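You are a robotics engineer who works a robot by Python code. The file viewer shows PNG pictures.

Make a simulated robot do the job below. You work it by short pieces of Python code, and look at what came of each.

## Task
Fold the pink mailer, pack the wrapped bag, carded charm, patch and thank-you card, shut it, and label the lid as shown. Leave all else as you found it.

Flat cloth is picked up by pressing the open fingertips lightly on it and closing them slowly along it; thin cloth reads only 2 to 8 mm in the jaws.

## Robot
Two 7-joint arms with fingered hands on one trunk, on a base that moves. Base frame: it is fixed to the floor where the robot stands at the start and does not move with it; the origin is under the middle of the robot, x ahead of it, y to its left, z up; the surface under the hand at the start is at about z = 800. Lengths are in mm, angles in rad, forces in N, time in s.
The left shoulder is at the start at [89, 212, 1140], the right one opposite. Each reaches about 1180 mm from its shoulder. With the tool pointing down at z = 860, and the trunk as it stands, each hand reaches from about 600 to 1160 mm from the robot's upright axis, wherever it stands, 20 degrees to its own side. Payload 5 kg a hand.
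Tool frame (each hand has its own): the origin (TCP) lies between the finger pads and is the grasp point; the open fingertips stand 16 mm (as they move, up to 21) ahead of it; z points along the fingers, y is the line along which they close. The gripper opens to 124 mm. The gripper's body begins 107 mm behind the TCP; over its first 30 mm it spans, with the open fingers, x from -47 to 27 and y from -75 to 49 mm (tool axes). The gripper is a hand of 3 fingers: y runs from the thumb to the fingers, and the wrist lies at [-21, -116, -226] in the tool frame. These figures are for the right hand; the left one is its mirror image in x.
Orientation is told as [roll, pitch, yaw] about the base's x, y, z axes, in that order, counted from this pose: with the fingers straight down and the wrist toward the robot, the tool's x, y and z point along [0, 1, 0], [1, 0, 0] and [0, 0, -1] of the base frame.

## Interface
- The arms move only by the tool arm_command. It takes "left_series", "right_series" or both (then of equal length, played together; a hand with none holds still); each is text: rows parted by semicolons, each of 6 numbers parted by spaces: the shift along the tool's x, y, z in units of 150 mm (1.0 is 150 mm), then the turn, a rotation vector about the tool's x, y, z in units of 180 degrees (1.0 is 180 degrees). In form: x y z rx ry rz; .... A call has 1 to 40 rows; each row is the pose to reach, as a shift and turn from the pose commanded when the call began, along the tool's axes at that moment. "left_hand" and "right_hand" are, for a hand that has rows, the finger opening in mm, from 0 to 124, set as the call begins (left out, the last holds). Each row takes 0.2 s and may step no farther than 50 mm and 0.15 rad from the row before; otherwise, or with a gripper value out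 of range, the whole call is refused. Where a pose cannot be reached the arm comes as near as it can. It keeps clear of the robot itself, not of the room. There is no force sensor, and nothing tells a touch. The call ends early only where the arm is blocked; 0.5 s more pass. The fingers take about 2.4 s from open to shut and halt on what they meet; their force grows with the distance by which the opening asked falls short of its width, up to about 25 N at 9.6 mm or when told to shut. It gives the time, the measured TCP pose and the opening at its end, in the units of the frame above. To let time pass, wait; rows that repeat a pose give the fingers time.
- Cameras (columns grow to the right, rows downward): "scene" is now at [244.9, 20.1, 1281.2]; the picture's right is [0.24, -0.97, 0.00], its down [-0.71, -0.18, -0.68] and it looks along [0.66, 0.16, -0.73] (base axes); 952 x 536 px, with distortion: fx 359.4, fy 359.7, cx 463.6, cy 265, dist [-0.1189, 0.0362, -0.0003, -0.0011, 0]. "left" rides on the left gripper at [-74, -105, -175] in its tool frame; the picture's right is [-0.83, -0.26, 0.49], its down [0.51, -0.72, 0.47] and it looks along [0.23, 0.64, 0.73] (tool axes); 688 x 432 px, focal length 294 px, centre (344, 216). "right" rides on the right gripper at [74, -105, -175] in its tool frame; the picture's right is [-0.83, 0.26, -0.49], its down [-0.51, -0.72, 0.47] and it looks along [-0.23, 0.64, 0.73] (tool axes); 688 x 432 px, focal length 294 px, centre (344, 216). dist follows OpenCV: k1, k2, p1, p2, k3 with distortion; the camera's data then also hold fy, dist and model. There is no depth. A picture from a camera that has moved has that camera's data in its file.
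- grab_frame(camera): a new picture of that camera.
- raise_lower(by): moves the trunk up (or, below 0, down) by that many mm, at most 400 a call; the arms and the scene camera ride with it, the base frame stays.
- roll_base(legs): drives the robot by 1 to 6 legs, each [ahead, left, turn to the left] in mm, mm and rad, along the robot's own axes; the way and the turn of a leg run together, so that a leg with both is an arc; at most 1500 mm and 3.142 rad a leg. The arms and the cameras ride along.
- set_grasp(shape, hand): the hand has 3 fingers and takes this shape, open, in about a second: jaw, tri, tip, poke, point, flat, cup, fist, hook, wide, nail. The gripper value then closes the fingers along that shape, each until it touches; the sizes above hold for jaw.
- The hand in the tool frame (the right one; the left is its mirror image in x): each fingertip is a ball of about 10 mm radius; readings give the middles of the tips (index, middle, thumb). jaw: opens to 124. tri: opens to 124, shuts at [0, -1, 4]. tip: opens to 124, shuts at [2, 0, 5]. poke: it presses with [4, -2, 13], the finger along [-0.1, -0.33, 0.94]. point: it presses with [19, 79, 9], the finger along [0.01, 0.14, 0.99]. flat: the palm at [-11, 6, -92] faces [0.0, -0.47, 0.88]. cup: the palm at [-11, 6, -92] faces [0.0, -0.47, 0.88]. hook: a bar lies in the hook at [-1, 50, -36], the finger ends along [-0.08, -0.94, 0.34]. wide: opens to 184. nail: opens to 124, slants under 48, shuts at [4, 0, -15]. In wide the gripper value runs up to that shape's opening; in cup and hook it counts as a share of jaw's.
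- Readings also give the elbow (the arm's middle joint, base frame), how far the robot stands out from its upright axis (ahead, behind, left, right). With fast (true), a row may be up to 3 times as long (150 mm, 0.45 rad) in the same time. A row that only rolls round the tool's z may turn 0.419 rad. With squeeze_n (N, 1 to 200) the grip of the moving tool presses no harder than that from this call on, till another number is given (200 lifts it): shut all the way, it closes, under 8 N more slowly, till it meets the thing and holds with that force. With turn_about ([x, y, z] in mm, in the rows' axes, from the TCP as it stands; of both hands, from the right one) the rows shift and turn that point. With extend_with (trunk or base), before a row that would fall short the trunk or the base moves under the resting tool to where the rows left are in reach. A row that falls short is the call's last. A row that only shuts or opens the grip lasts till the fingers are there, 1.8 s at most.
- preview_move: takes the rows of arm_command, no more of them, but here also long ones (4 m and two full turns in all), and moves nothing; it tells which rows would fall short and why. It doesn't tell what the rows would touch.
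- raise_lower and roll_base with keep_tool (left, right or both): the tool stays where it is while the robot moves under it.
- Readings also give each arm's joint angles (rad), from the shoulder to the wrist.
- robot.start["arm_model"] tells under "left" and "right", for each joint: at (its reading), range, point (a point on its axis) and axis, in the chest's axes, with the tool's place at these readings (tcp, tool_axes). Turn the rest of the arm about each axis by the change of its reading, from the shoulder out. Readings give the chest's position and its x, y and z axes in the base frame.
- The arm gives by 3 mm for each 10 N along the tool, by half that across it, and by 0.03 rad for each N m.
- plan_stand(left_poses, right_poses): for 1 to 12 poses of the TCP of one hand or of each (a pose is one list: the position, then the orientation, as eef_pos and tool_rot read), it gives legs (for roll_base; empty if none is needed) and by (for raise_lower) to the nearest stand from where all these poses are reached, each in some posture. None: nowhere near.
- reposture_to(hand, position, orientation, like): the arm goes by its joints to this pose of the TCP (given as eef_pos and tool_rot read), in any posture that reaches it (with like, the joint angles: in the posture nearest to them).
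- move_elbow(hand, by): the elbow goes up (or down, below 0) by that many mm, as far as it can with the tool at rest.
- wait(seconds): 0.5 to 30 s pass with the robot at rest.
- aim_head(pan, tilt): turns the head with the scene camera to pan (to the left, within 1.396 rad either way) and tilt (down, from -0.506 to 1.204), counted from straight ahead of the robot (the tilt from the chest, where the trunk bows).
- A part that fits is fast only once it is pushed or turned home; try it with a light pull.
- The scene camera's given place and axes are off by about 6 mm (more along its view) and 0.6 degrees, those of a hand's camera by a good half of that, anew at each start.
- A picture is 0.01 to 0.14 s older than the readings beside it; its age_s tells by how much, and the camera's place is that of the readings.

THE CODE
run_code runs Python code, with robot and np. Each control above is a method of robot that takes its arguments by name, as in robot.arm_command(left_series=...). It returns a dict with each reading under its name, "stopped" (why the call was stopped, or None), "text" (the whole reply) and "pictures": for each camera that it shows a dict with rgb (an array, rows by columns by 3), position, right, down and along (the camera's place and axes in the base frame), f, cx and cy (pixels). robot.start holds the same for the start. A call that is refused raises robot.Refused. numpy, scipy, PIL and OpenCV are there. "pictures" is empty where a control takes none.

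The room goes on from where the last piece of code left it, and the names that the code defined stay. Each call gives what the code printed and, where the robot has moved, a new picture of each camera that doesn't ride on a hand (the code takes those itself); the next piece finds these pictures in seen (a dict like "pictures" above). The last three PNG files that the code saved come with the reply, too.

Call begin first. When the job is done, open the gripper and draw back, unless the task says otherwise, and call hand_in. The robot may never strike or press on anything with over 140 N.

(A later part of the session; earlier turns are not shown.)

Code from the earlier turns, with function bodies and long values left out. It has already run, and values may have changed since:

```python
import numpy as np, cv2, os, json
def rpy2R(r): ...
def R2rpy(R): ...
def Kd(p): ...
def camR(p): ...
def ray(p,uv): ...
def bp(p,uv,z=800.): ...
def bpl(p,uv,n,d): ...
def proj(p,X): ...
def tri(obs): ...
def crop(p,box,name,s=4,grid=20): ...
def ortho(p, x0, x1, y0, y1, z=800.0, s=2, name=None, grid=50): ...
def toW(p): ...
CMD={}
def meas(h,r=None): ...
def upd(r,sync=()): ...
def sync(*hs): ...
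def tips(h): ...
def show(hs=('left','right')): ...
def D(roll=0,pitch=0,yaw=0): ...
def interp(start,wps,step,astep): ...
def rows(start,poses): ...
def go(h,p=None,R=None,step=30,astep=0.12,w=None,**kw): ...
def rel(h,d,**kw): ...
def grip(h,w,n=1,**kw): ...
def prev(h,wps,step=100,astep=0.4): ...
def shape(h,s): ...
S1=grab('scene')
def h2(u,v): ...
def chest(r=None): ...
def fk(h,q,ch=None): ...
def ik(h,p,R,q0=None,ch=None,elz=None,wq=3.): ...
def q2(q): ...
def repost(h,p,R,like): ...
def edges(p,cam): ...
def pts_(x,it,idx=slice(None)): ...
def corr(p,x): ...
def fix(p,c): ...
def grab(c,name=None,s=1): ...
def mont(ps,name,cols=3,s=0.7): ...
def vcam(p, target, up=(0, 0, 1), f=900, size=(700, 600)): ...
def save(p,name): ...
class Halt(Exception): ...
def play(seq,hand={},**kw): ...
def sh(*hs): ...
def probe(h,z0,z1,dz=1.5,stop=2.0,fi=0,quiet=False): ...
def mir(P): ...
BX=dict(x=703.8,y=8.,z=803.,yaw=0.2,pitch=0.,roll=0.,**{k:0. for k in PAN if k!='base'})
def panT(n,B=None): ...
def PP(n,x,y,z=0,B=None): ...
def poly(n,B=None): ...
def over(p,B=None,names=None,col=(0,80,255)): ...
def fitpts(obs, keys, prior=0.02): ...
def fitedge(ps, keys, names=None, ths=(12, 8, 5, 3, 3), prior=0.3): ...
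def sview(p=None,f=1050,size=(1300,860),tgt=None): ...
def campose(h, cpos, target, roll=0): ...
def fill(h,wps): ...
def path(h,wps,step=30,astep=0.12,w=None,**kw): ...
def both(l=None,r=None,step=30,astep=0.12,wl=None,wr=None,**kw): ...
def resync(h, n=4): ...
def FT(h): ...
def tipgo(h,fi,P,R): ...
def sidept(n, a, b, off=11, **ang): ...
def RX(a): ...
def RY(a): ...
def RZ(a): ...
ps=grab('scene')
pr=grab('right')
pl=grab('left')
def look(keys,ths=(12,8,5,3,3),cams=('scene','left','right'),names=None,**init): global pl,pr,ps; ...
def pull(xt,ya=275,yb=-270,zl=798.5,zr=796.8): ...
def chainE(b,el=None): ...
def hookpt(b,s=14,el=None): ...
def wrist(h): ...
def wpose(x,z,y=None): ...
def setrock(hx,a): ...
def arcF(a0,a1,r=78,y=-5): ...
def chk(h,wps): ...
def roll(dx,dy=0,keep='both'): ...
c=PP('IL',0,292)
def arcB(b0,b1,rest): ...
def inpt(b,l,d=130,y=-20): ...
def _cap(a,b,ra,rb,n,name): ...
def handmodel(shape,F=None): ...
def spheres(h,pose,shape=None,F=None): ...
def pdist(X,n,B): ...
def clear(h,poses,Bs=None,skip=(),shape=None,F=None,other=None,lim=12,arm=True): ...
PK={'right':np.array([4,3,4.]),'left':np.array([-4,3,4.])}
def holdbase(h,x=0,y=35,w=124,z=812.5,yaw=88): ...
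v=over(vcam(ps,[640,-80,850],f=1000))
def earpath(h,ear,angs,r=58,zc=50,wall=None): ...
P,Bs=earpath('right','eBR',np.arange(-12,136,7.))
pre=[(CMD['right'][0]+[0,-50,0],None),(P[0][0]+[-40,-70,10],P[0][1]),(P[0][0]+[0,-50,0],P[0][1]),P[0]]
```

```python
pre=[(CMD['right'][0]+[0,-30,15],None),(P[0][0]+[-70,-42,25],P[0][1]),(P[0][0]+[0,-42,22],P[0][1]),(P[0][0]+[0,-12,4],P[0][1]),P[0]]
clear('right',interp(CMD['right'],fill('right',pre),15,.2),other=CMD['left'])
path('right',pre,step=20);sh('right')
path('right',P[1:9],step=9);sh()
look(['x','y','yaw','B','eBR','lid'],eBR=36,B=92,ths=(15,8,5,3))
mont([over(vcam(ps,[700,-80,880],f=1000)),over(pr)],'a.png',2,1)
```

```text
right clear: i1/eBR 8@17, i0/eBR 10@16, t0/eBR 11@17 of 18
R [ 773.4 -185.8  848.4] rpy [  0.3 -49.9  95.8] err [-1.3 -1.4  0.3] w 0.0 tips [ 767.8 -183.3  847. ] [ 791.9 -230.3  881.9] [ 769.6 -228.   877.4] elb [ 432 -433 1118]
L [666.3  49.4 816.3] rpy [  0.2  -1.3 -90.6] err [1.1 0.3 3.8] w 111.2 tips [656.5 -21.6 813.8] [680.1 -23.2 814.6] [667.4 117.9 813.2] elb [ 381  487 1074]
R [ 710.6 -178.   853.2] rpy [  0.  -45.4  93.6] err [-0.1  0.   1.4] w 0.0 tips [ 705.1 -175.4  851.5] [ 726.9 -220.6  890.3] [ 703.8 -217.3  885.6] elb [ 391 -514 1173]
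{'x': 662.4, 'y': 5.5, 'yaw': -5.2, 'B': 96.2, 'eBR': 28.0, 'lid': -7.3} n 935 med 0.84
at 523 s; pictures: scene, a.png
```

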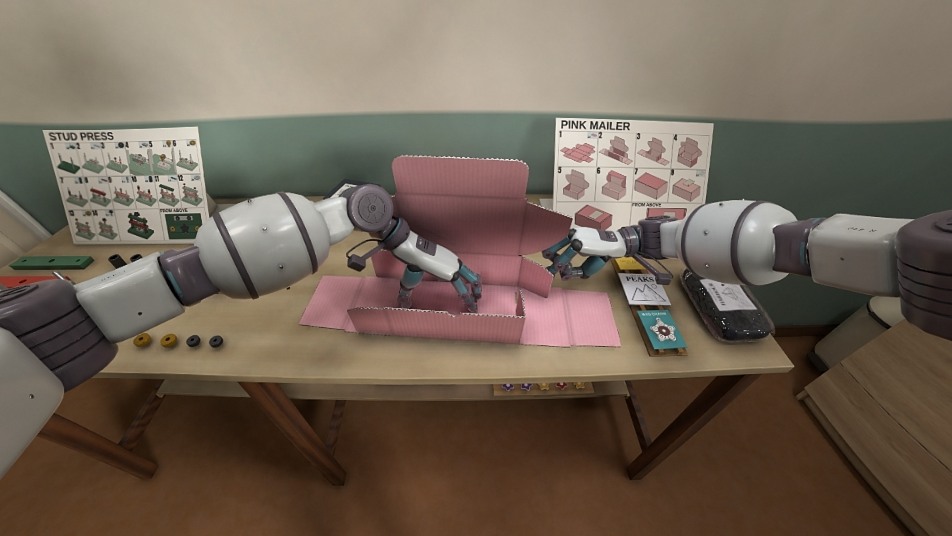

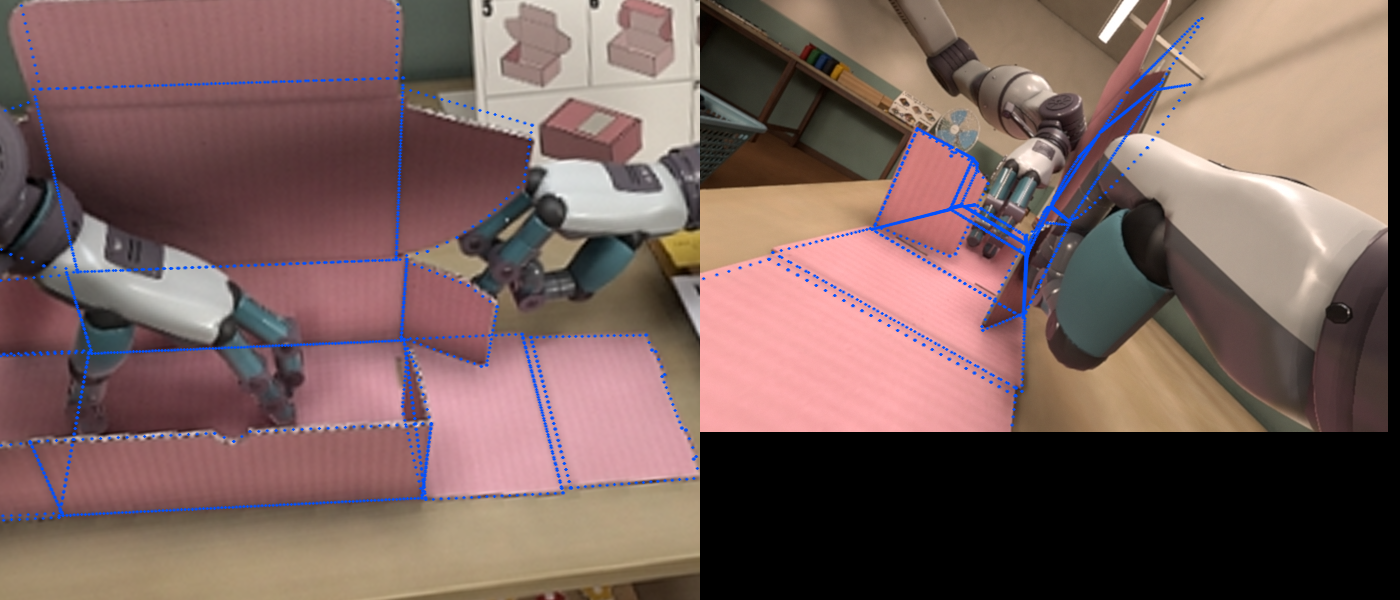

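```python
rel('left',[0,0,-3]);BX['lid']=0
P,Bs=earpath('right','eBR',np.arange(38,92,7.))
print(P[0][0],CMD['right'][0])
path('right',P,step=8);sh()
look(['x','y','yaw','B','eBR'],eBR=78,B=91,ths=(15,8,5,3))
mont([over(vcam(ps,[700,-80,880],f=1000)),over(pr)],'a.png',2,1)
```

```text
[ 700.  -181.3  851.8] [ 710.7 -178.1  851.8]
L [664.8  47.  817.3] rpy [  0.3  -1.3 -90.6] err [-0.4 -2.1  7.8] w 112.6 tips [655.1 -23.9 814.8] [679.5 -24.6 814.1] [664.4 116.3 813.7] elb [ 382  488 1073]
R [ 672.1 -140.4  854.1] rpy [ -0.3 -42.2  89.8] err [-1.7  0.3  1.2] w 0.0 tips [ 665.7 -145.6  849.4] [ 685.3 -181.8  893.6] [ 662.5 -177.2  888.6] elb [ 363 -546 1187]
{'x': 662.1, 'y': 5.1, 'yaw': -5.7, 'B': 94.7, 'eBR': 78.1} n 977 med 0.87
at 529 s; pictures: scene, a.png
```

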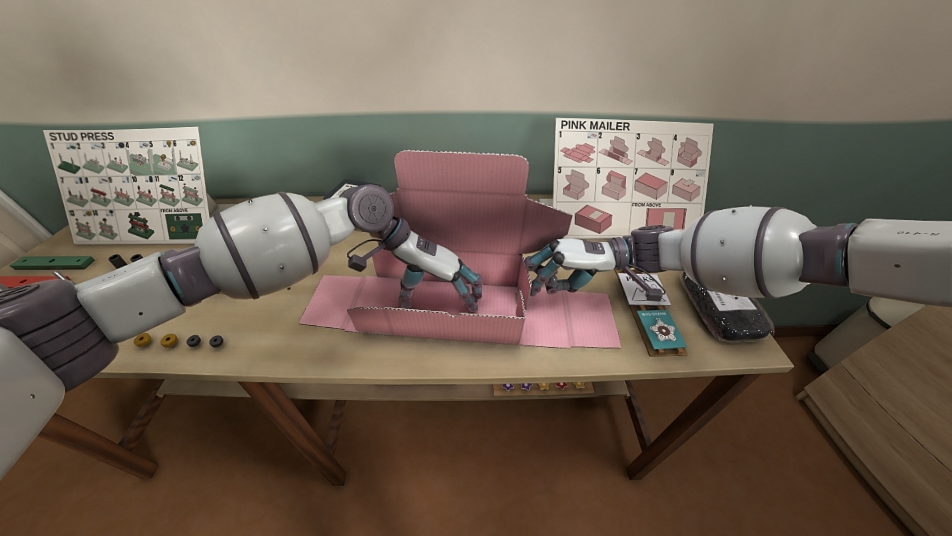

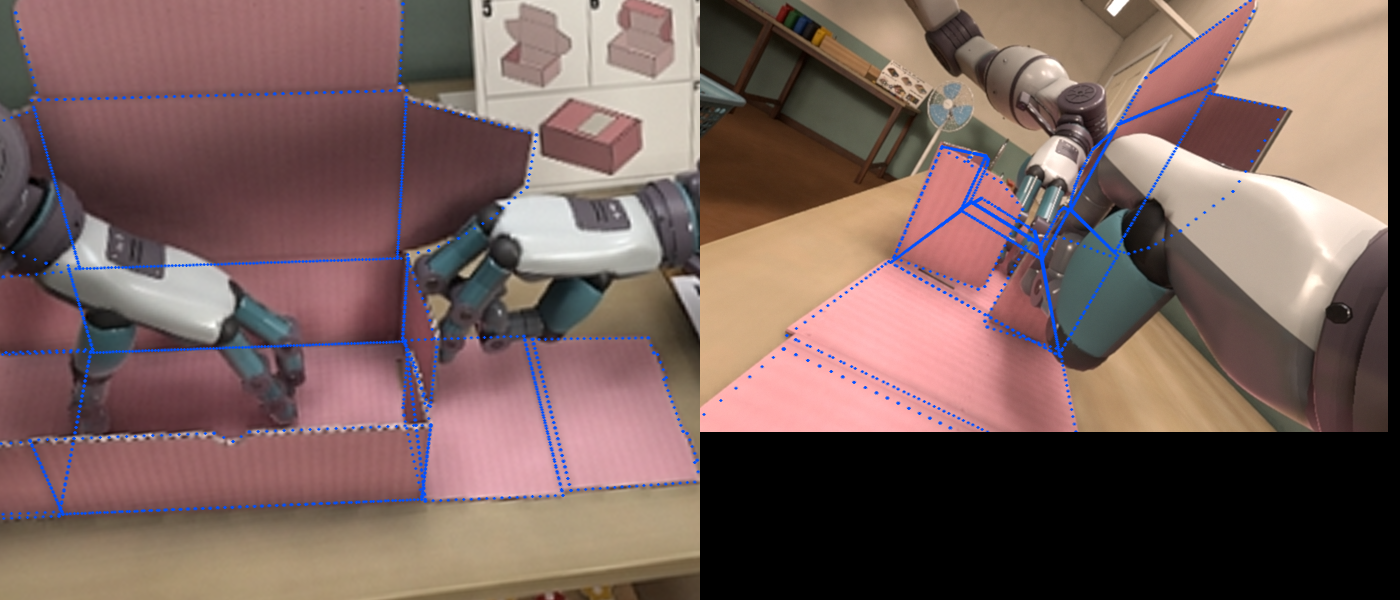

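```python
P,Bs=earpath('right','eBR',np.arange(91,113,7.))
path('right',P,step=6);look(['x','y','yaw','B','eBR'],eBR=105,B=91,ths=(15,8,5,3))
P,Bs=earpath('right','eBR',[119,126,132])
path('right',P,step=6);sh();look(['x','y','yaw','B','eBR'],eBR=126,B=88,ths=(15,8,5,3))
v=over(vcam(ps,[700,-80,880],f=1000))
P,Bs=earpath('right','eBR',np.arange(126,68,-7.))
path('right',P,step=10);look(['x','y','yaw','B','eBR','eFR','F'],eBR=92,ths=(15,8,5,3))
mont([v,over(vcam(ps,[700,-80,880],f=1000))],'a.png',2,1)
```

```text
{'x': 662.1, 'y': 5.1, 'yaw': -5.7, 'B': 92.0, 'eBR': 109.8} n 928 med 0.78
L [665.2  46.8 817.5] rpy [  0.4  -1.3 -90.5] err [-0.  -2.3  8. ] w 112.9 tips [655.6 -24.2 815.1] [678.8 -25.6 814.5] [665.4 115.8 814.6] elb [ 381  486 1072]
R [684.8 -98.4 857.2] rpy [ -0.5 -42.3  89.4] err [-0.5 -1.   1.8] w 0.0 tips [680.7 -95.5 854.8] [ 697.5 -140.   896.7] [ 674.8 -135.1  891.6] elb [ 380 -527 1188]
{'x': 662.2, 'y': 5.6, 'yaw': -5.6, 'B': 89.8, 'eBR': 135.5} n 926 med 0.8
{'x': 661.5, 'y': 5.4, 'yaw': -5.6, 'B': 88.8, 'eBR': 93.2, 'eFR': 92.7, 'F': 83.1} n 1049 med 0.84
at 540 s; pictures: scene, a.png
```

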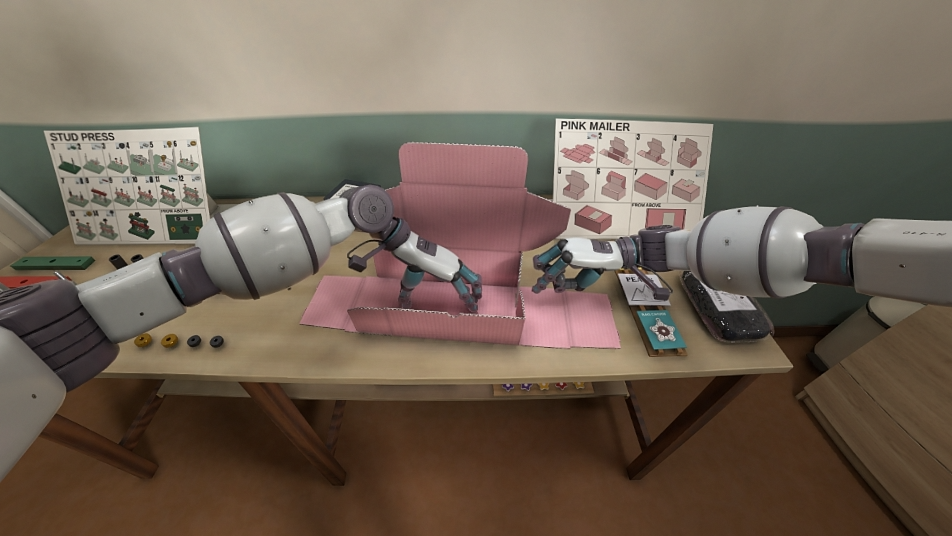

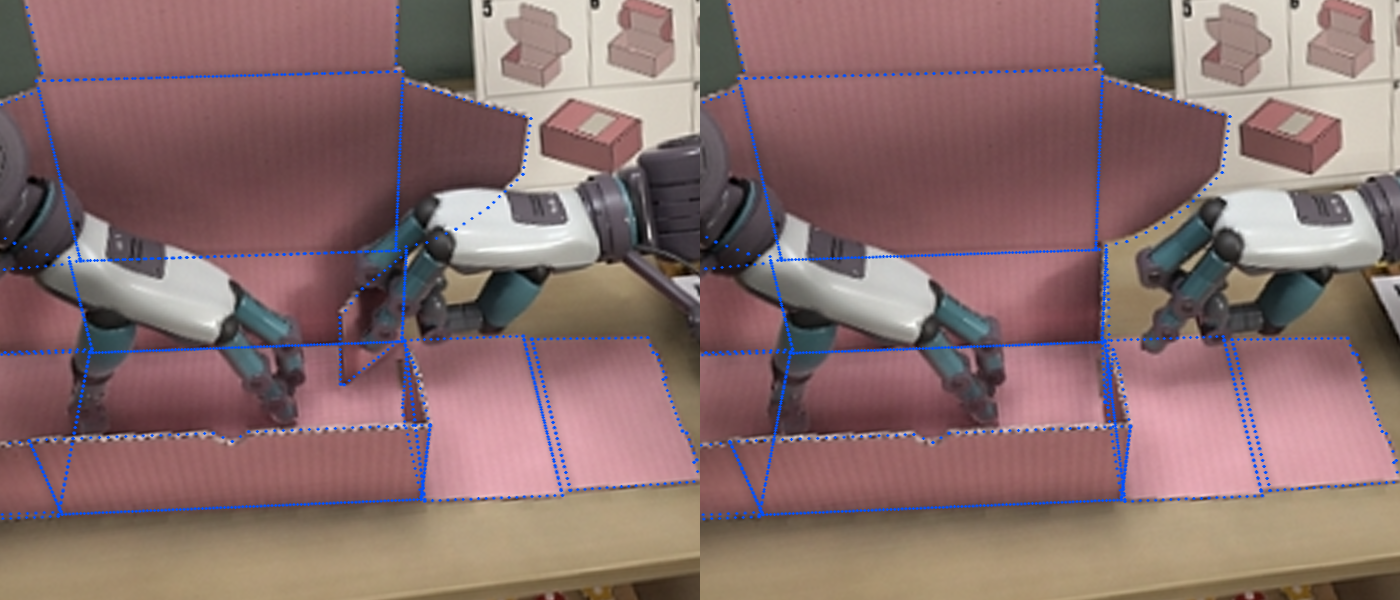

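```python
path('right',[(CMD['right'][0]+[-20,-20,20],None),(CMD['right'][0]+[-50,-30,140],D(0,-15,82))],step=25)
path('left',[(CMD['left'][0]+[0,0,20],None),(CMD['left'][0]+[-8,0,135],None),([590,280,970],D(0,-25,-60))],step=25)
shape('right','jaw');shape('left','poke');resync('left',2);resync('right',2)
holdbase('right',x=-12,y=-22,z=810)
look(['x','y','yaw','B','F'],ths=(8,5,3))
def earpath(h,ear,angs,r=58,zc=50):
    s=1 if ear[2]=='L' else -1;fr=ear[1]=='F';P=[];Bs=[];wl=ear[1]
    for a in angs:
        B=dict(BX,**{ear:a})
        B[wl]=float(np.interp(a,[0,30,90,135],[W0,92,90,88]))
        p=PP(ear,(-1 if fr else 1)*(77.5+zc),s*(125+r),-12,B)
        if fr: yaw=np.interp(a,[0,90,135],[45,75,88]);pit=np.interp(a,[0,90],[-45,-40])
        else: yaw=np.interp(a,[0,60,135],[98,95,95]);pit=np.interp(a,[10,70],[-50,-42])
        R=D(0,pit,-s*yaw+BX['yaw']);P.append((p-R@PK[h],R));Bs.append(dict(B,**{ear:max(a-4*(a>8),BX[ear])}))
    return P,Bs
W0=BX['F']
P,Bs=earpath('left','eFL',np.arange(-14,134,7.))
pre=[(P[0][0]+[-30,20,40],P[0][1]),P[0]]
clear('left',interp(CMD['left'],pre,20,.2),other=CMD['right'])
clear('left',P,Bs,skip=[('i0','eFL')],other=CMD['right']);chk('left',pre+P[::4])
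path('left',pre,step=30);sh('left')
path('left',P[1:16],step=9);sh()
look(['x','y','yaw','F','eFL'],eFL=84,F=91,ths=(15,8,5,3))
mont([over(vcam(ps,[640,80,850],f=1000)),over(pl)],'a.png',2,1)
```

```text
right clear: ok of 12
R [648.4 -14.9 816.3] rpy [-0.5 -1.7 82. ] err [1.  0.4 6.3] w 120.3 tips [649.5  57.3 814.4] [672.6  53.3 813.8] [637.7 -86.5 812.8] elb [ 450 -425 1309]
{'x': 660.9, 'y': 5.4, 'yaw': -5.6, 'B': 88.4, 'F': 83.6} n 1242 med 0.83
left clear: m1/eFL 10@8 of 9
left clear: i1/eFL 3@21, m1/eFL 6@2, m0/eFL 10@2, t0/eFL 11@21 of 22
L [570.  198.6 847.7] rpy [  0.2 -45.  -51. ] err [-0.2 -1.3 -1.8] w 0.0 tips [569.  193.8 845.2] [553.5 240.1 884.1] [540.1 223.5 880.6] elb [  69  637 1013]
L [656.6 149.6 852.2] rpy [ -0.  -40.3 -81. ] err [-1.5  1.6 -1. ] w 0.0 tips [653.3 146.2 849.5] [663.7 190.7 892. ] [642.6 182.9 888.3] elb [233 555 974]
R [649.3 -13.1 815.9] rpy [-0.6 -1.5 82.3] err [1.9 2.2 5.9] w 110.6 tips [650.1  59.1 813.8] [674.5  55.6 813.1] [640.4 -82.9 813.4] elb [ 451 -425 1312]
{'x': 660.1, 'y': 5.9, 'yaw': -5.6, 'F': 91.6, 'eFL': 89.9} n 1071 med 1.16
at 566 s; pictures: scene, a.png
```

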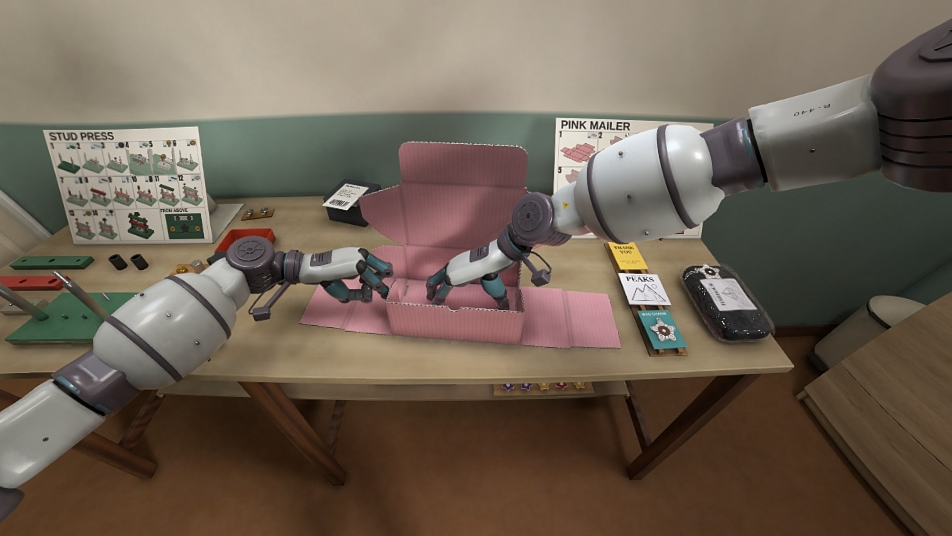

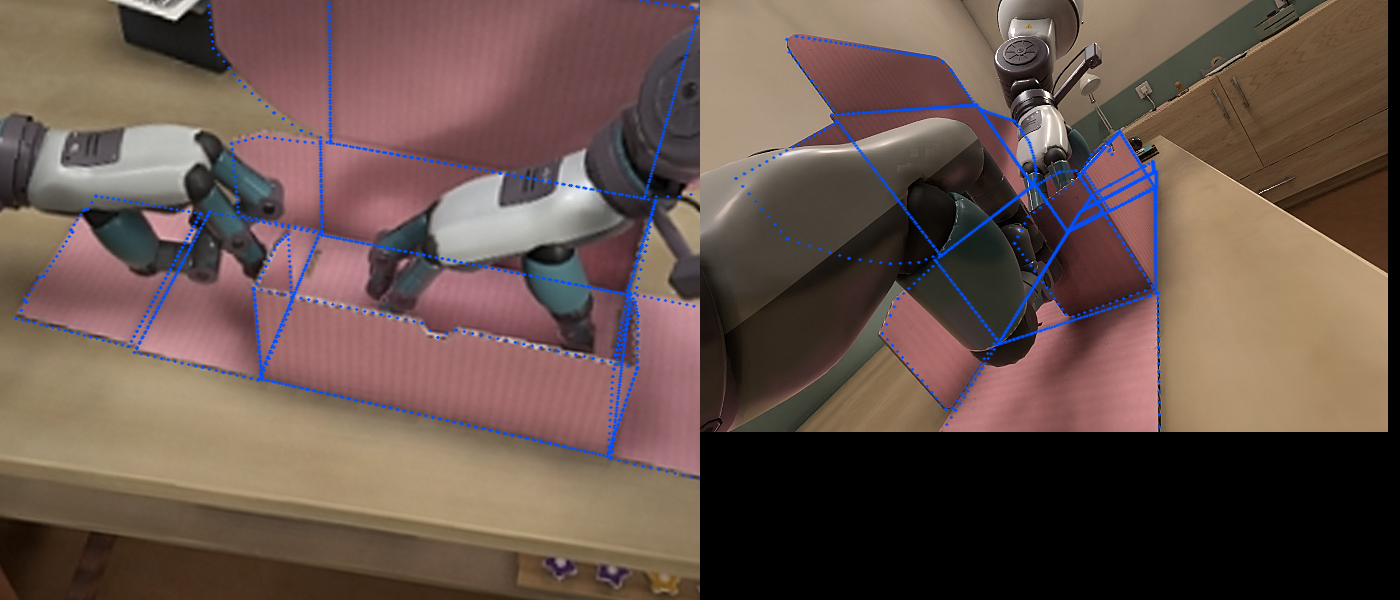

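```python
P,Bs=earpath('left','eFL',[98,105,112,119,126,131])
path('left',P,step=6);look(['x','y','yaw','F','eFL'],eFL=130,F=87,ths=(15,8,5,3))
v=over(vcam(ps,[640,80,850],f=1000))
P,Bs=earpath('left','eFL',np.arange(126,68,-7.))
path('left',P,step=10);look(['x','y','yaw','F','eFL'],eFL=92,ths=(15,8,5,3))
mont([v,over(vcam(ps,[640,80,850],f=1000))],'a.png',2,1)
W0=BX['B']
P,Bs=earpath('left','eBL',np.arange(-12,136,7.))
pre=[(CMD['left'][0]+[0,30,15],None),(P[0][0]+[-70,42,25],P[0][1]),(P[0][0]+[0,42,22],P[0][1]),(P[0][0]+[0,12,4],P[0][1]),P[0]]
clear('left',interp(CMD['left'],fill('left',pre),15,.2),other=CMD['right'])
clear('left',P,Bs,skip=[('i0','eBL')],other=CMD['right'])
print(prev('left',fill('left',pre)+P[::3],step=200))
```

```text
{'x': 659.9, 'y': 5.6, 'yaw': -5.9, 'F': 86.2, 'eFL': 131.5} n 919 med 1.11
{'x': 661.3, 'y': 6.1, 'yaw': -5.7, 'F': 82.8, 'eFL': 94.4} n 1009 med 0.83
left clear: IK/ -3@15, wrist/left 5@13, fore/left 6@6, i0/eBL 10@14, i1/eBL 11@16 of 17
left clear: m1/eBL -6@21, i1/eBL -3@3, m0/eBL 0@21, m2/WL 4@8, palm/WL 5@21, m1/WL 6@7 of 22
left hand would fall short: row 4, 5, 6, 7 (row 4: joint 6 at its end (1 is at the shoulder); short by 5.0 mm and 0.0 rad; another posture of the arm reaches the last pose; with extend_with the robot looks for a place from which the rows are in reach)
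left fingertips at the last pose, as now bent (base frame): [[634.0, 307.0, 851.0], [647.0, 352.0, 893.0], [626.0, 347.0, 887.0]]
at 577 s; pictures: scene, a.png
```

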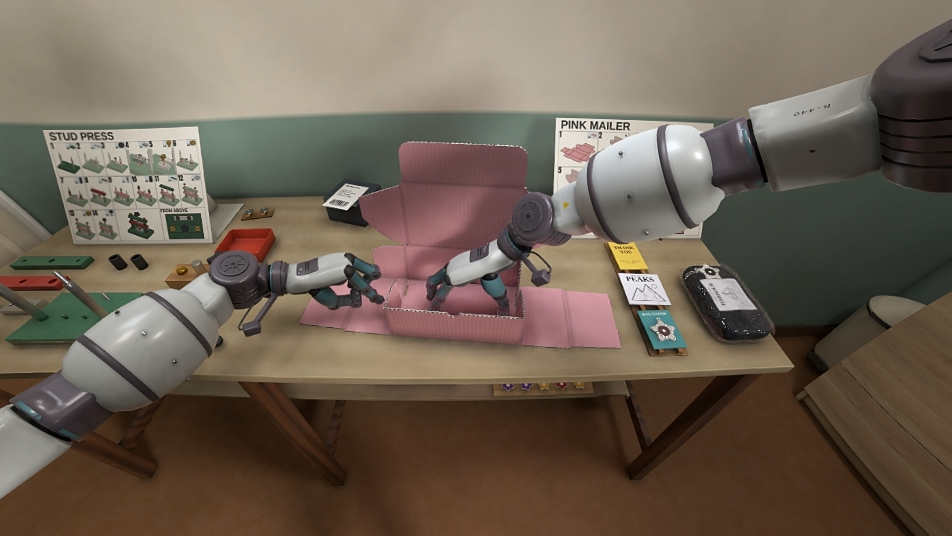

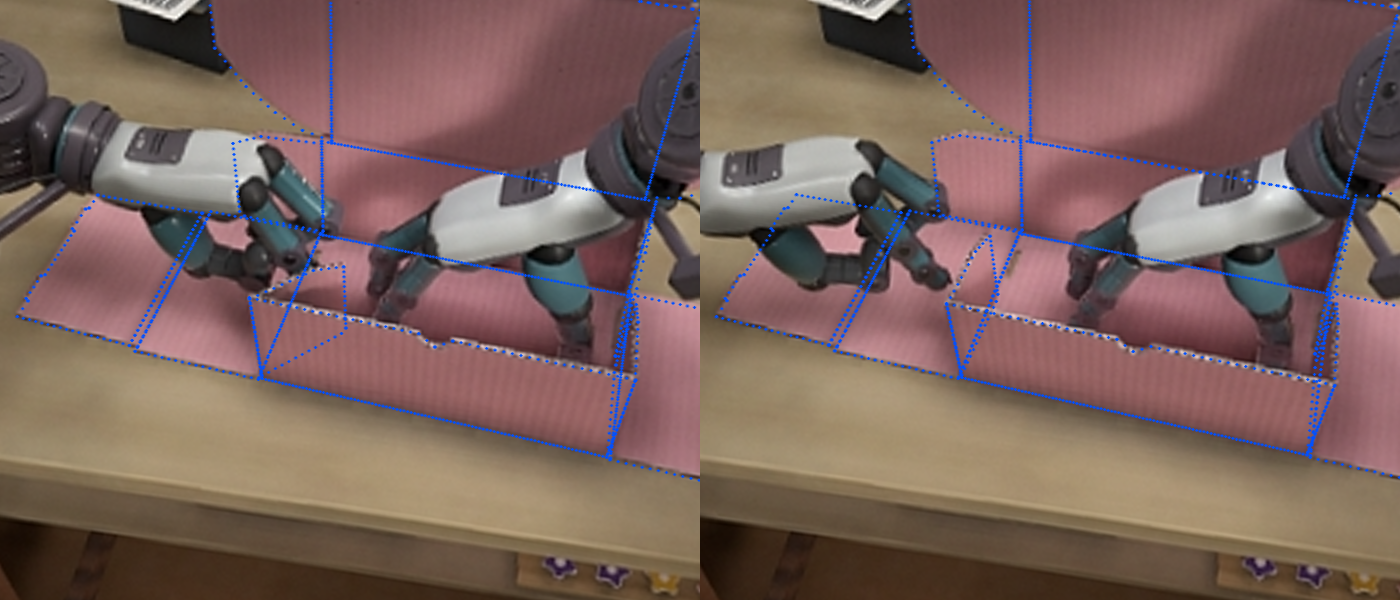

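```python
S1c=fix(S1,'scene')
print('block',bp(S1c,[(207,265),(219,249),(128,264)]),'tray',bp(S1c,[(228,229),(247,205)]),'washer',bp(S1c,[(169,325)]),'printer',bp(S1c,[(349,190),(372,168),(308,181)]))
path('left',[(CMD['left'][0]+[0,30,25],None)])
upd(robot.move_elbow(hand='left',by=150));sh('left')
def earpathB(angs):
    P,Bs=earpath('left','eBL',angs);out=[]
    for (p,R),a in zip(P,angs):
        t=p+R@PK['left'];R=D(0,np.interp(a,[10,70],[-49,-42]),np.interp(a,[0,60],[-98,-99]));out.append((t-R@PK['left'],R))
    return out,Bs
P,Bs=earpathB(np.arange(-12,136,7.))
pre=[(P[0][0]+[-70,40,25],P[0][1]),(P[0][0]+[0,40,22],P[0][1]),(P[0][0]+[0,12,4],P[0][1]),P[0]]
clear('left',interp(CMD['left'],fill('left',pre),15,.2),other=CMD['right'])
clear('left',P,Bs,skip=[('i0','eBL')],other=CMD['right'])
print(prev('left',fill('left',pre)+P[::3],step=200))
```

```text
block [[708.5 498.2 800. ]
 [753.9 495.1 800. ]
 [711.8 673.6 800. ]] tray [[816.8 505.3 800. ]
 [902.7 499.1 800. ]] washer [566.9 496.3 800. ] printer [[ 955.   267.   800. ]
 [1053.3  229.7  800. ]
 [ 997.9  380.9  800. ]]
L [651.  201.3 876.5] rpy [  0.1 -41.4 -74.5] err [-1.1  1.9 -1. ] w 0.0 tips [646.6 197.  873.9] [653.1 243.7 915.5] [633.8 235.5 911.5] elb [ 232  622 1101]
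left clear: wrist/left 6@10, i0/eBL 9@7, t0/eBL 9@13, i1/eBL 10@13 of 14
left clear: m1/eBL -6@21, i1/eBL -4@3, m0/eBL 1@21, m2/WL 5@8, m1/WL 6@8, palm/WL 8@21, t0/eBL 9@0, wrist/left 10@3 of 22
every row is in reach
left fingertips at the last pose, as now bent (base frame): [[634.0, 307.0, 851.0], [645.0, 353.0, 893.0], [625.0, 346.0, 887.0]]
at 583 s; pictures: scene
```

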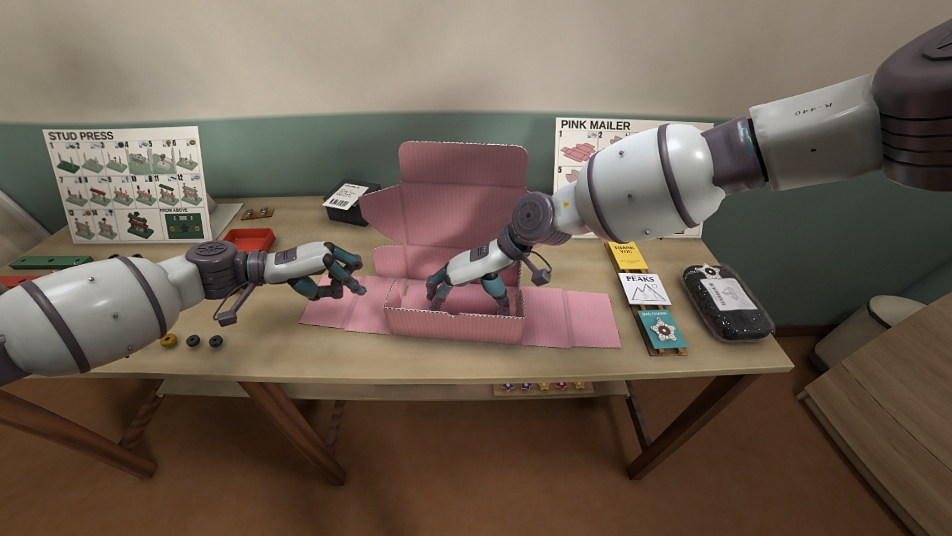

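```python
path('left',pre,step=20);sh('left')
path('left',P[1:9],step=8);sh()
look(['x','y','yaw','B','eBL'],eBL=32,B=93,ths=(15,8,5,3))
v=over(vcam(ps,[700,80,880],f=1000))
P,Bs=earpathB(np.arange(42,92,7.))
path('left',P,step=8);look(['x','y','yaw','B','eBL'],eBL=85,B=92,ths=(15,8,5,3))
mont([v,over(vcam(ps,[700,80,880],f=1000))],'a.png',2,1)
```

```text
L [784.5 182.2 850.6] rpy [  0.3 -48.9 -98.3] err [-1.4  3.4 -1.1] w 0.0 tips [778.7 179.7 848.4] [804.  224.9 884.1] [782.9 224.6 880.4] elb [ 413  398 1026]
L [726.1 183.  852.1] rpy [  0.  -45.1 -98.9] err [-1.5  2.8  0.3] w 0.0 tips [721.7 180.3 850.3] [746.  223.1 888.4] [724.1 222.  884.7] elb [351 472 997]
R [650.  -15.  816.4] rpy [-0.5 -1.3 82.3] err [2.6 0.3 6.4] w 109.9 tips [650.8  57.2 814. ] [674.5  54.3 814.5] [638.6 -83.  813.4] elb [ 448 -423 1308]
{'x': 661.2, 'y': 6.5, 'yaw': -5.7, 'B': 94.5, 'eBL': 42.8} n 859 med 0.88
{'x': 660.7, 'y': 6.5, 'yaw': -5.7, 'B': 94.6, 'eBL': 89.9} n 811 med 0.89
at 595 s; pictures: scene, a.png
```

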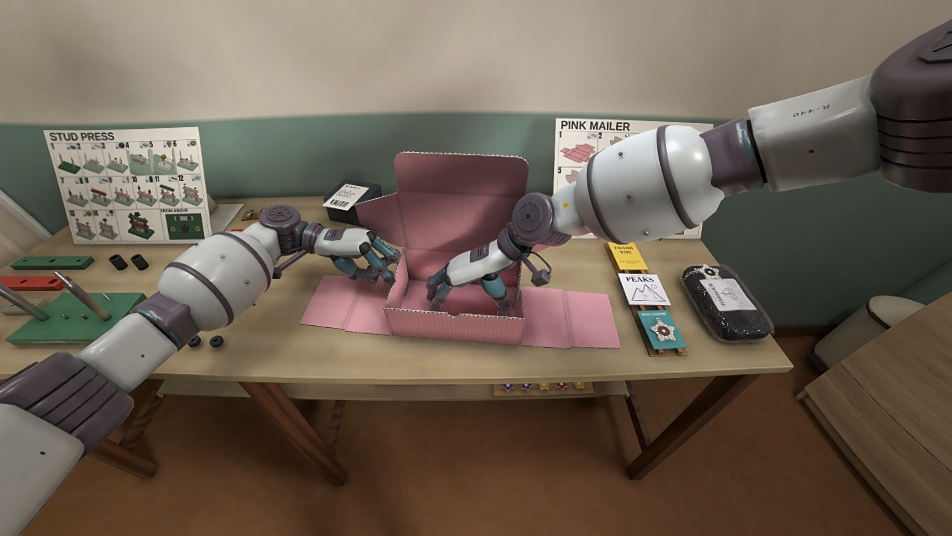

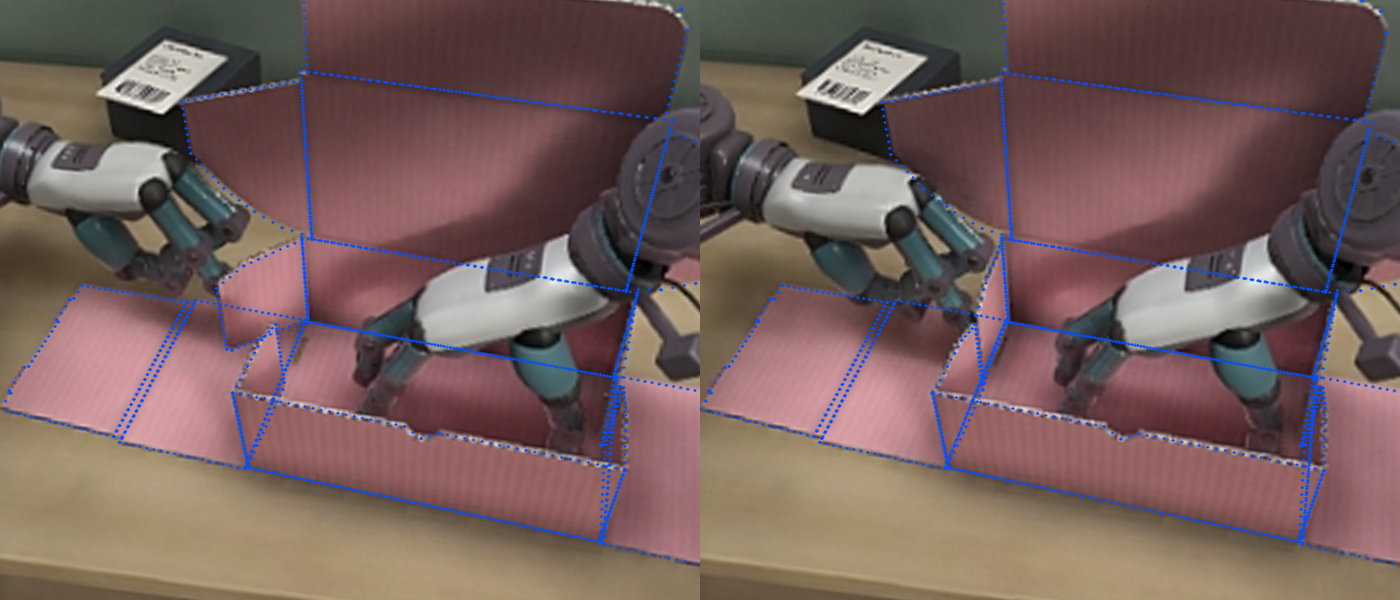

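```python
P,Bs=earpathB([98,105,112,119,126,129])
path('left',P,step=6);look(['x','y','yaw','B','eBL'],eBL=131,B=90,ths=(15,8,5,3))
P,Bs=earpathB(np.arange(126,68,-7.))
path('left',P,step=10);look(['x','y','yaw','B','eBL','eFL','eBR','eFR','F','lid'],eBL=92,ths=(15,8,5,3))
save(over(sview(ps,f=1300)),'a.png')
```

```text
{'x': 660.7, 'y': 7.1, 'yaw': -5.5, 'B': 92.4, 'eBL': 133.9} n 759 med 0.86
{'x': 660.7, 'y': 6.3, 'yaw': -5.5, 'B': 89.9, 'eBL': 91.7, 'eFL': 94.0, 'eBR': 87.3, 'eFR': 90.2, 'F': 82.6, 'lid': 3.1} n 865 med 0.9
at 604 s; pictures: scene, a.png
```

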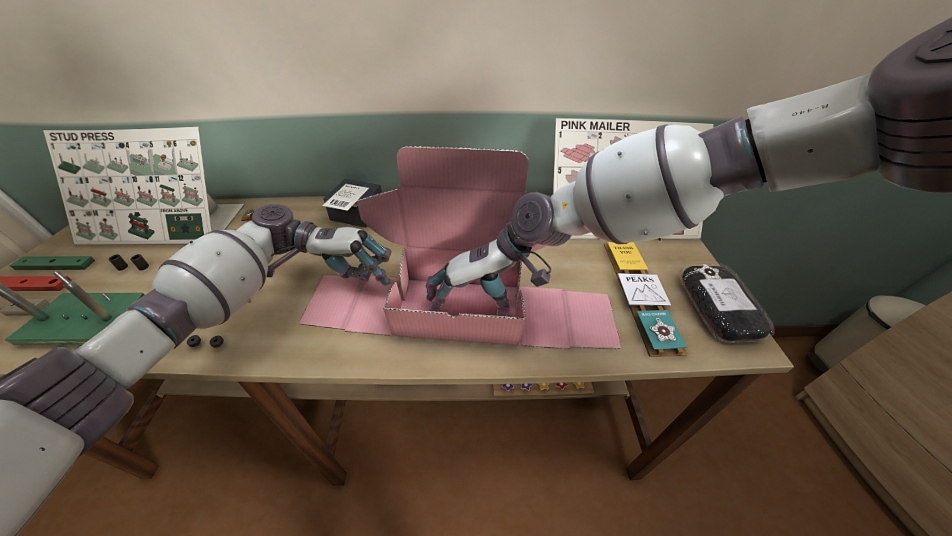

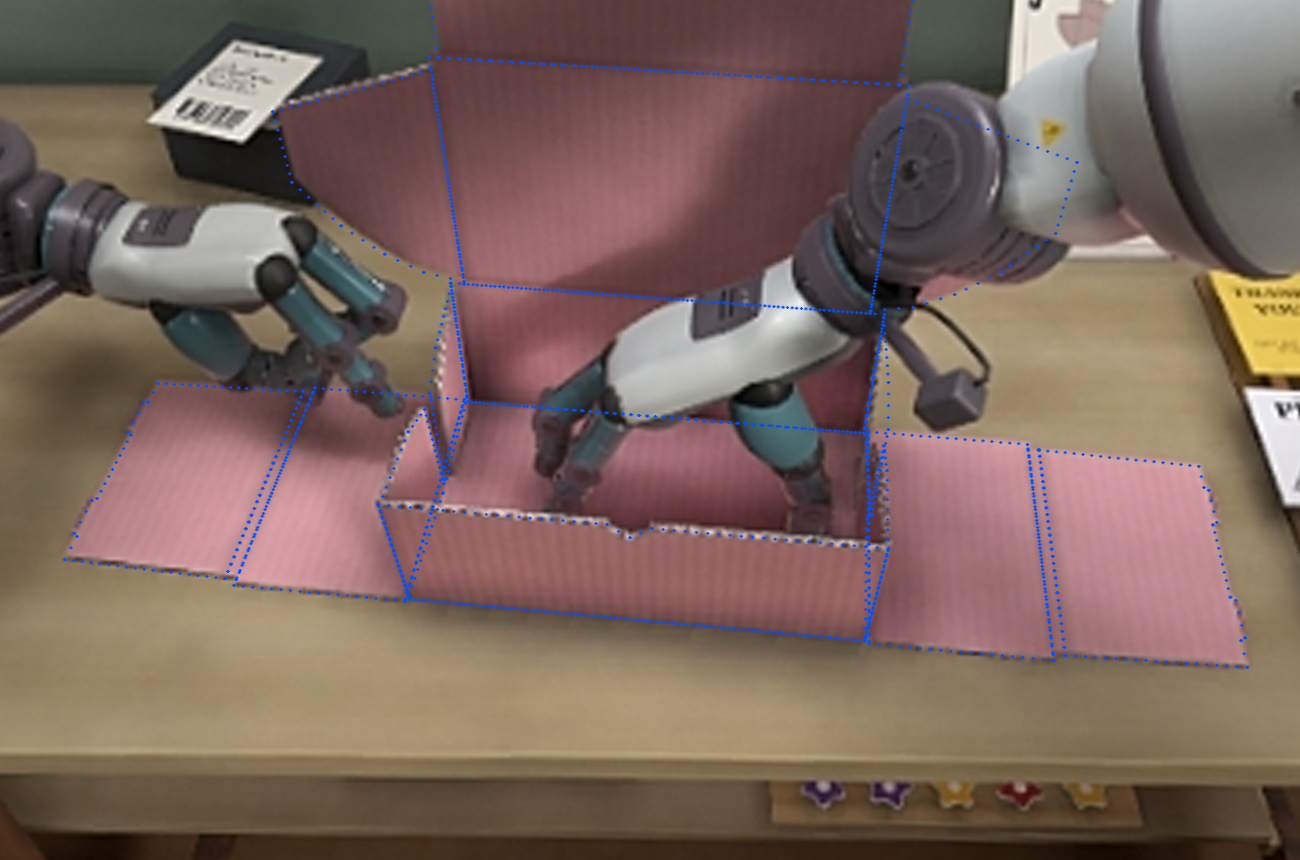

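```python
path('left',[(CMD['left'][0]+[-30,20,30],None),([620,170,980],D(0,-48,-50))],step=25)
Rl=D(0,-50,-45)
def inpt(b,l,d=120,y=85): return PP('lid',175+d,y,10.5,dict(BX,B=b,lid=l))
P=[(inpt(b,l)-Rl@PK['left'],Rl) for b,l in [(100,3),(92,3),(88,0),(84,-4)]]
clear('left',P,other=CMD['right'],skip=['lid'])
path('left',P[:1],step=25);path('left',P[1:],step=6)
look(['B','lid'],B=84,lid=-2,ths=(15,8,5,3))
path('left',P[::-1][1:],step=6)
look(['x','y','yaw','B','lid','F'],ths=(12,8,5,3))
save(over(sview(ps,f=1100,tgt=[680,0,900])),'a.png')
```

```text
left clear: i2/T -13@3, m2/T -12@2, m1/T -10@2, m0/T -4@2, i1/T -4@3, m0/WL -2@3, t0/T -1@3, i0/T 2@2, palm/T 2@3, t0/WL 5@3, t1/WL 9@3, m1/WL 10@2 of 4
{'B': 79.2, 'lid': 4.3} n 864 med 1.05
{'x': 661.1, 'y': 5.7, 'yaw': -5.6, 'B': 81.7, 'lid': 1.6, 'F': 82.6} n 919 med 0.8
at 618 s; pictures: scene, a.png
```

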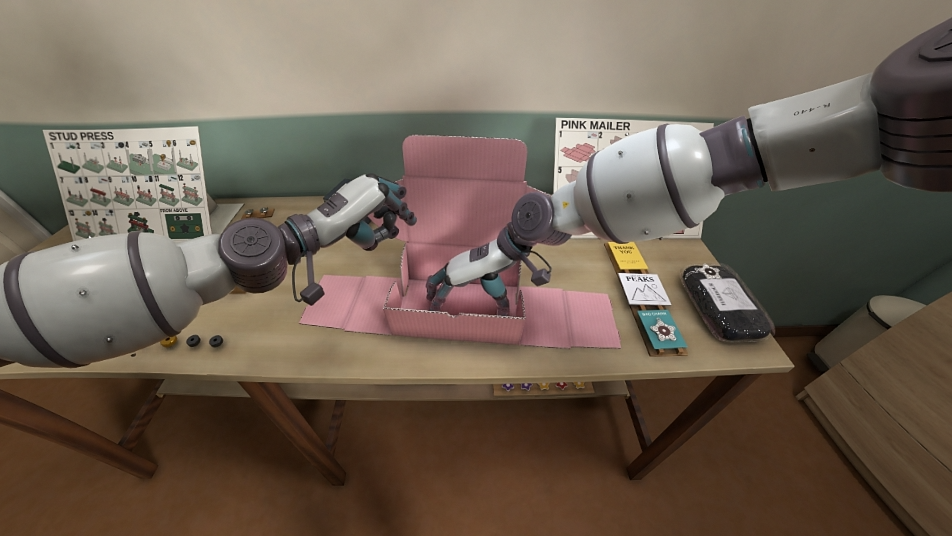

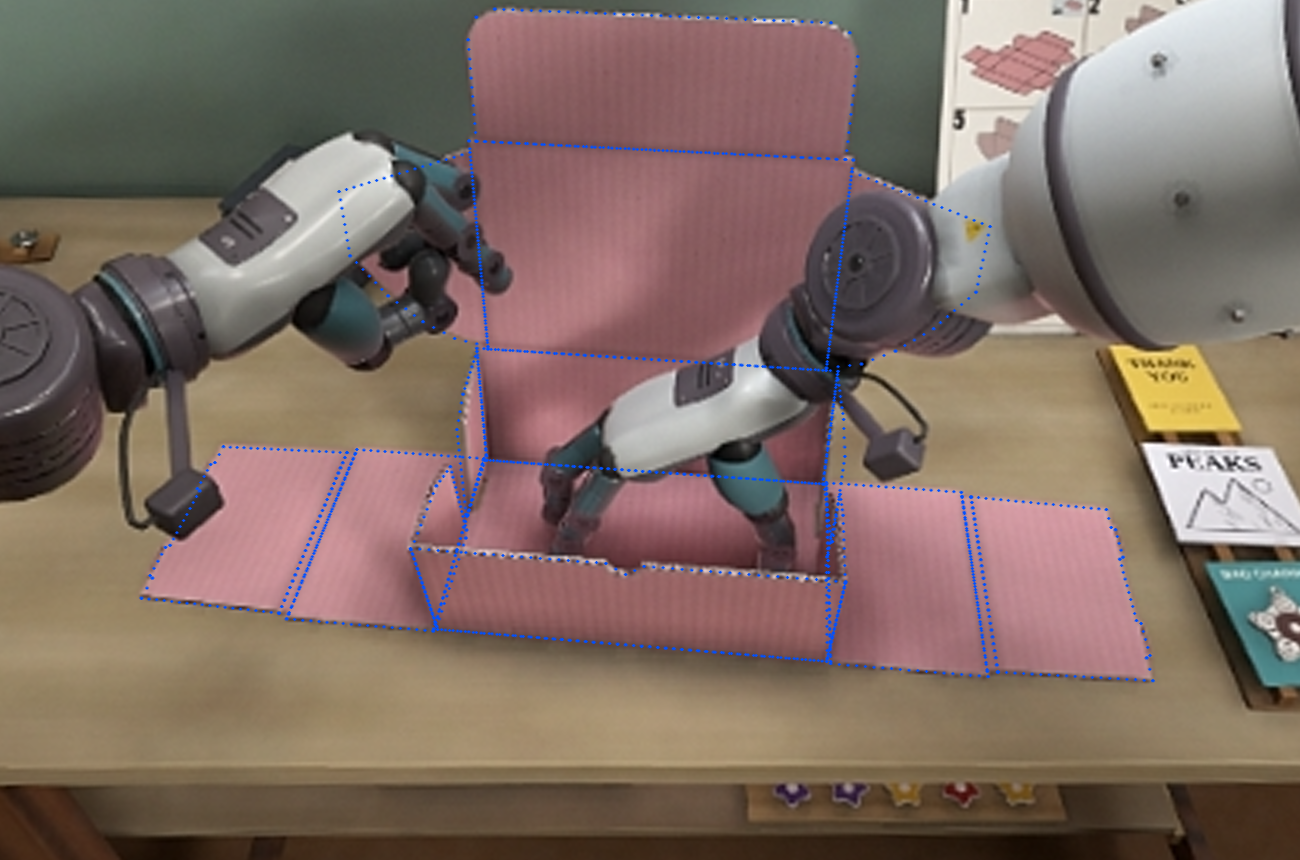

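```python
path('left',[([600,300,980],D(0,-35,-55))],step=30)
shape('left','nail');grip('left',46,3)
path('right',[(CMD['right'][0]+[0,0,20],None),(CMD['right'][0]+[-10,0,140],None)],step=25)
upd(robot.move_elbow(hand='right',by=-200))
g=PP('F',-77.5-80,45,-1)
Rr=D(0,-10,BX['yaw'])
path('right',[([600,-20,965],D(0,-5,35)),(g+[-12,0,80],Rr)],step=25,w=36);resync('right',2);resync('left',2)
path('right',[(g+[-1,0,2],Rr)],step=15)
grip('right',0,2,squeeze_n=12);sh('right')
Rl=D(0,-35,-58+BX['yaw'])
c=PP('IL',-55,308);print(c)
out=-(RZ(-58+BX['yaw'])@[1,0,0])
P=[tipgo('left',2,[c[0]+out[0]*45,c[1]+out[1]*45,z],Rl) for z in (900,826)]
clear('left',interp(CMD['left'],P,25,.3),other=CMD['right']);chk('left',P)
path('left',P,step=25);sh('left')
look(['x','y','yaw','B','F'],ths=(12,8,5,3))
mont([over(vcam(ps,[640,120,850],f=800)),over(pl)],'a.png',2,1)
```

```text
right p [597.2 -15.3 963.5] rpy [ 0.2 -5.8 32.5] err [ 32.1 -74.4   2.3] [-0.8  4.2 38.1] w 35.6 elb [ 249.5 -184.   815.8] q [0.894, -0.037, -0.234, 2.196, -2.852, 1.869, 3.019]
Traceback (most recent call last):
  File "code75", line 8, in <module>
    path('right',[([600,-20,965],D(0,-5,35)),(g+[-12,0,80],Rr)],step=25,w=36);resync('right',2);resync('left',2)
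    ~~~~^^^^^^^^^^^^^^^^^^^^^^^^^^^^^^^^^^^^^^^^^^^^^^^^^^^^^^^^^^^^^^^^^^^^^
Halt: None['right hand out of reach, approached as far as the arm can: row 8 (row 8: joint 5, 7 at its end (1 is at the shoulder); short by 9.0 mm and 0.07 rad)']
at 634 s; pictures: scene
```

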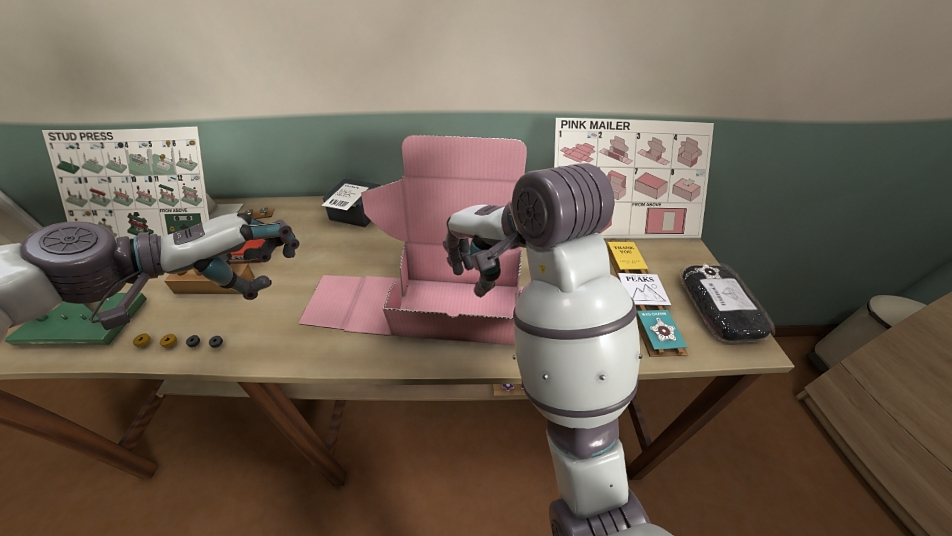

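```python
wp=[([590,-60,1060],D(0,-15,45)),([620,-330,1130],D(0,-40,40))]
print(prev('right',wp))
path('right',wp,step=35);show(['right'])
q,e,pts=ik('right',np.array([640,-330,1130.]),D(0,-40,20),[1.3,1.1,-0.7,2.2,0.7,-1.1,0.8],elz=1080);print(q2(q),e,pts[3])
repost('right',[640,-330,1130],D(0,-40,20),q);show(['right'])
```

```text
every row is in reach
right fingertips at the last pose, as now bent (base frame): [[696.0, -100.0, 1145.0], [716.0, -111.0, 1146.0], [680.0, -140.0, 1112.0]]
right p [ 619.3 -330.5 1132.4] rpy [ -0.3 -40.   40.3] err [-0.7 -0.5  2.4] [-0.1 -0.2  0.2] w 37.7 elb [ 254.3 -381.   854.4] q [0.948, 0.323, 0.496, 2.11, -1.911, 1.62, 2.698]
[0.61 1.22 0.04 2.26 0.88 -0.66 0.51] 0.12152789615272996 [  80.2 -661.4 1080.4]
right p [ 640.8 -330.  1130.8] rpy [ -0.3 -39.9  20.1] err [0. 0. 0.] [0. 0. 0.] w 37.7 elb [  70.2 -683.  1160.7] q [0.63, 1.398, -0.084, 2.258, 0.752, -0.524, 0.742]
at 642 s; pictures: scene
```

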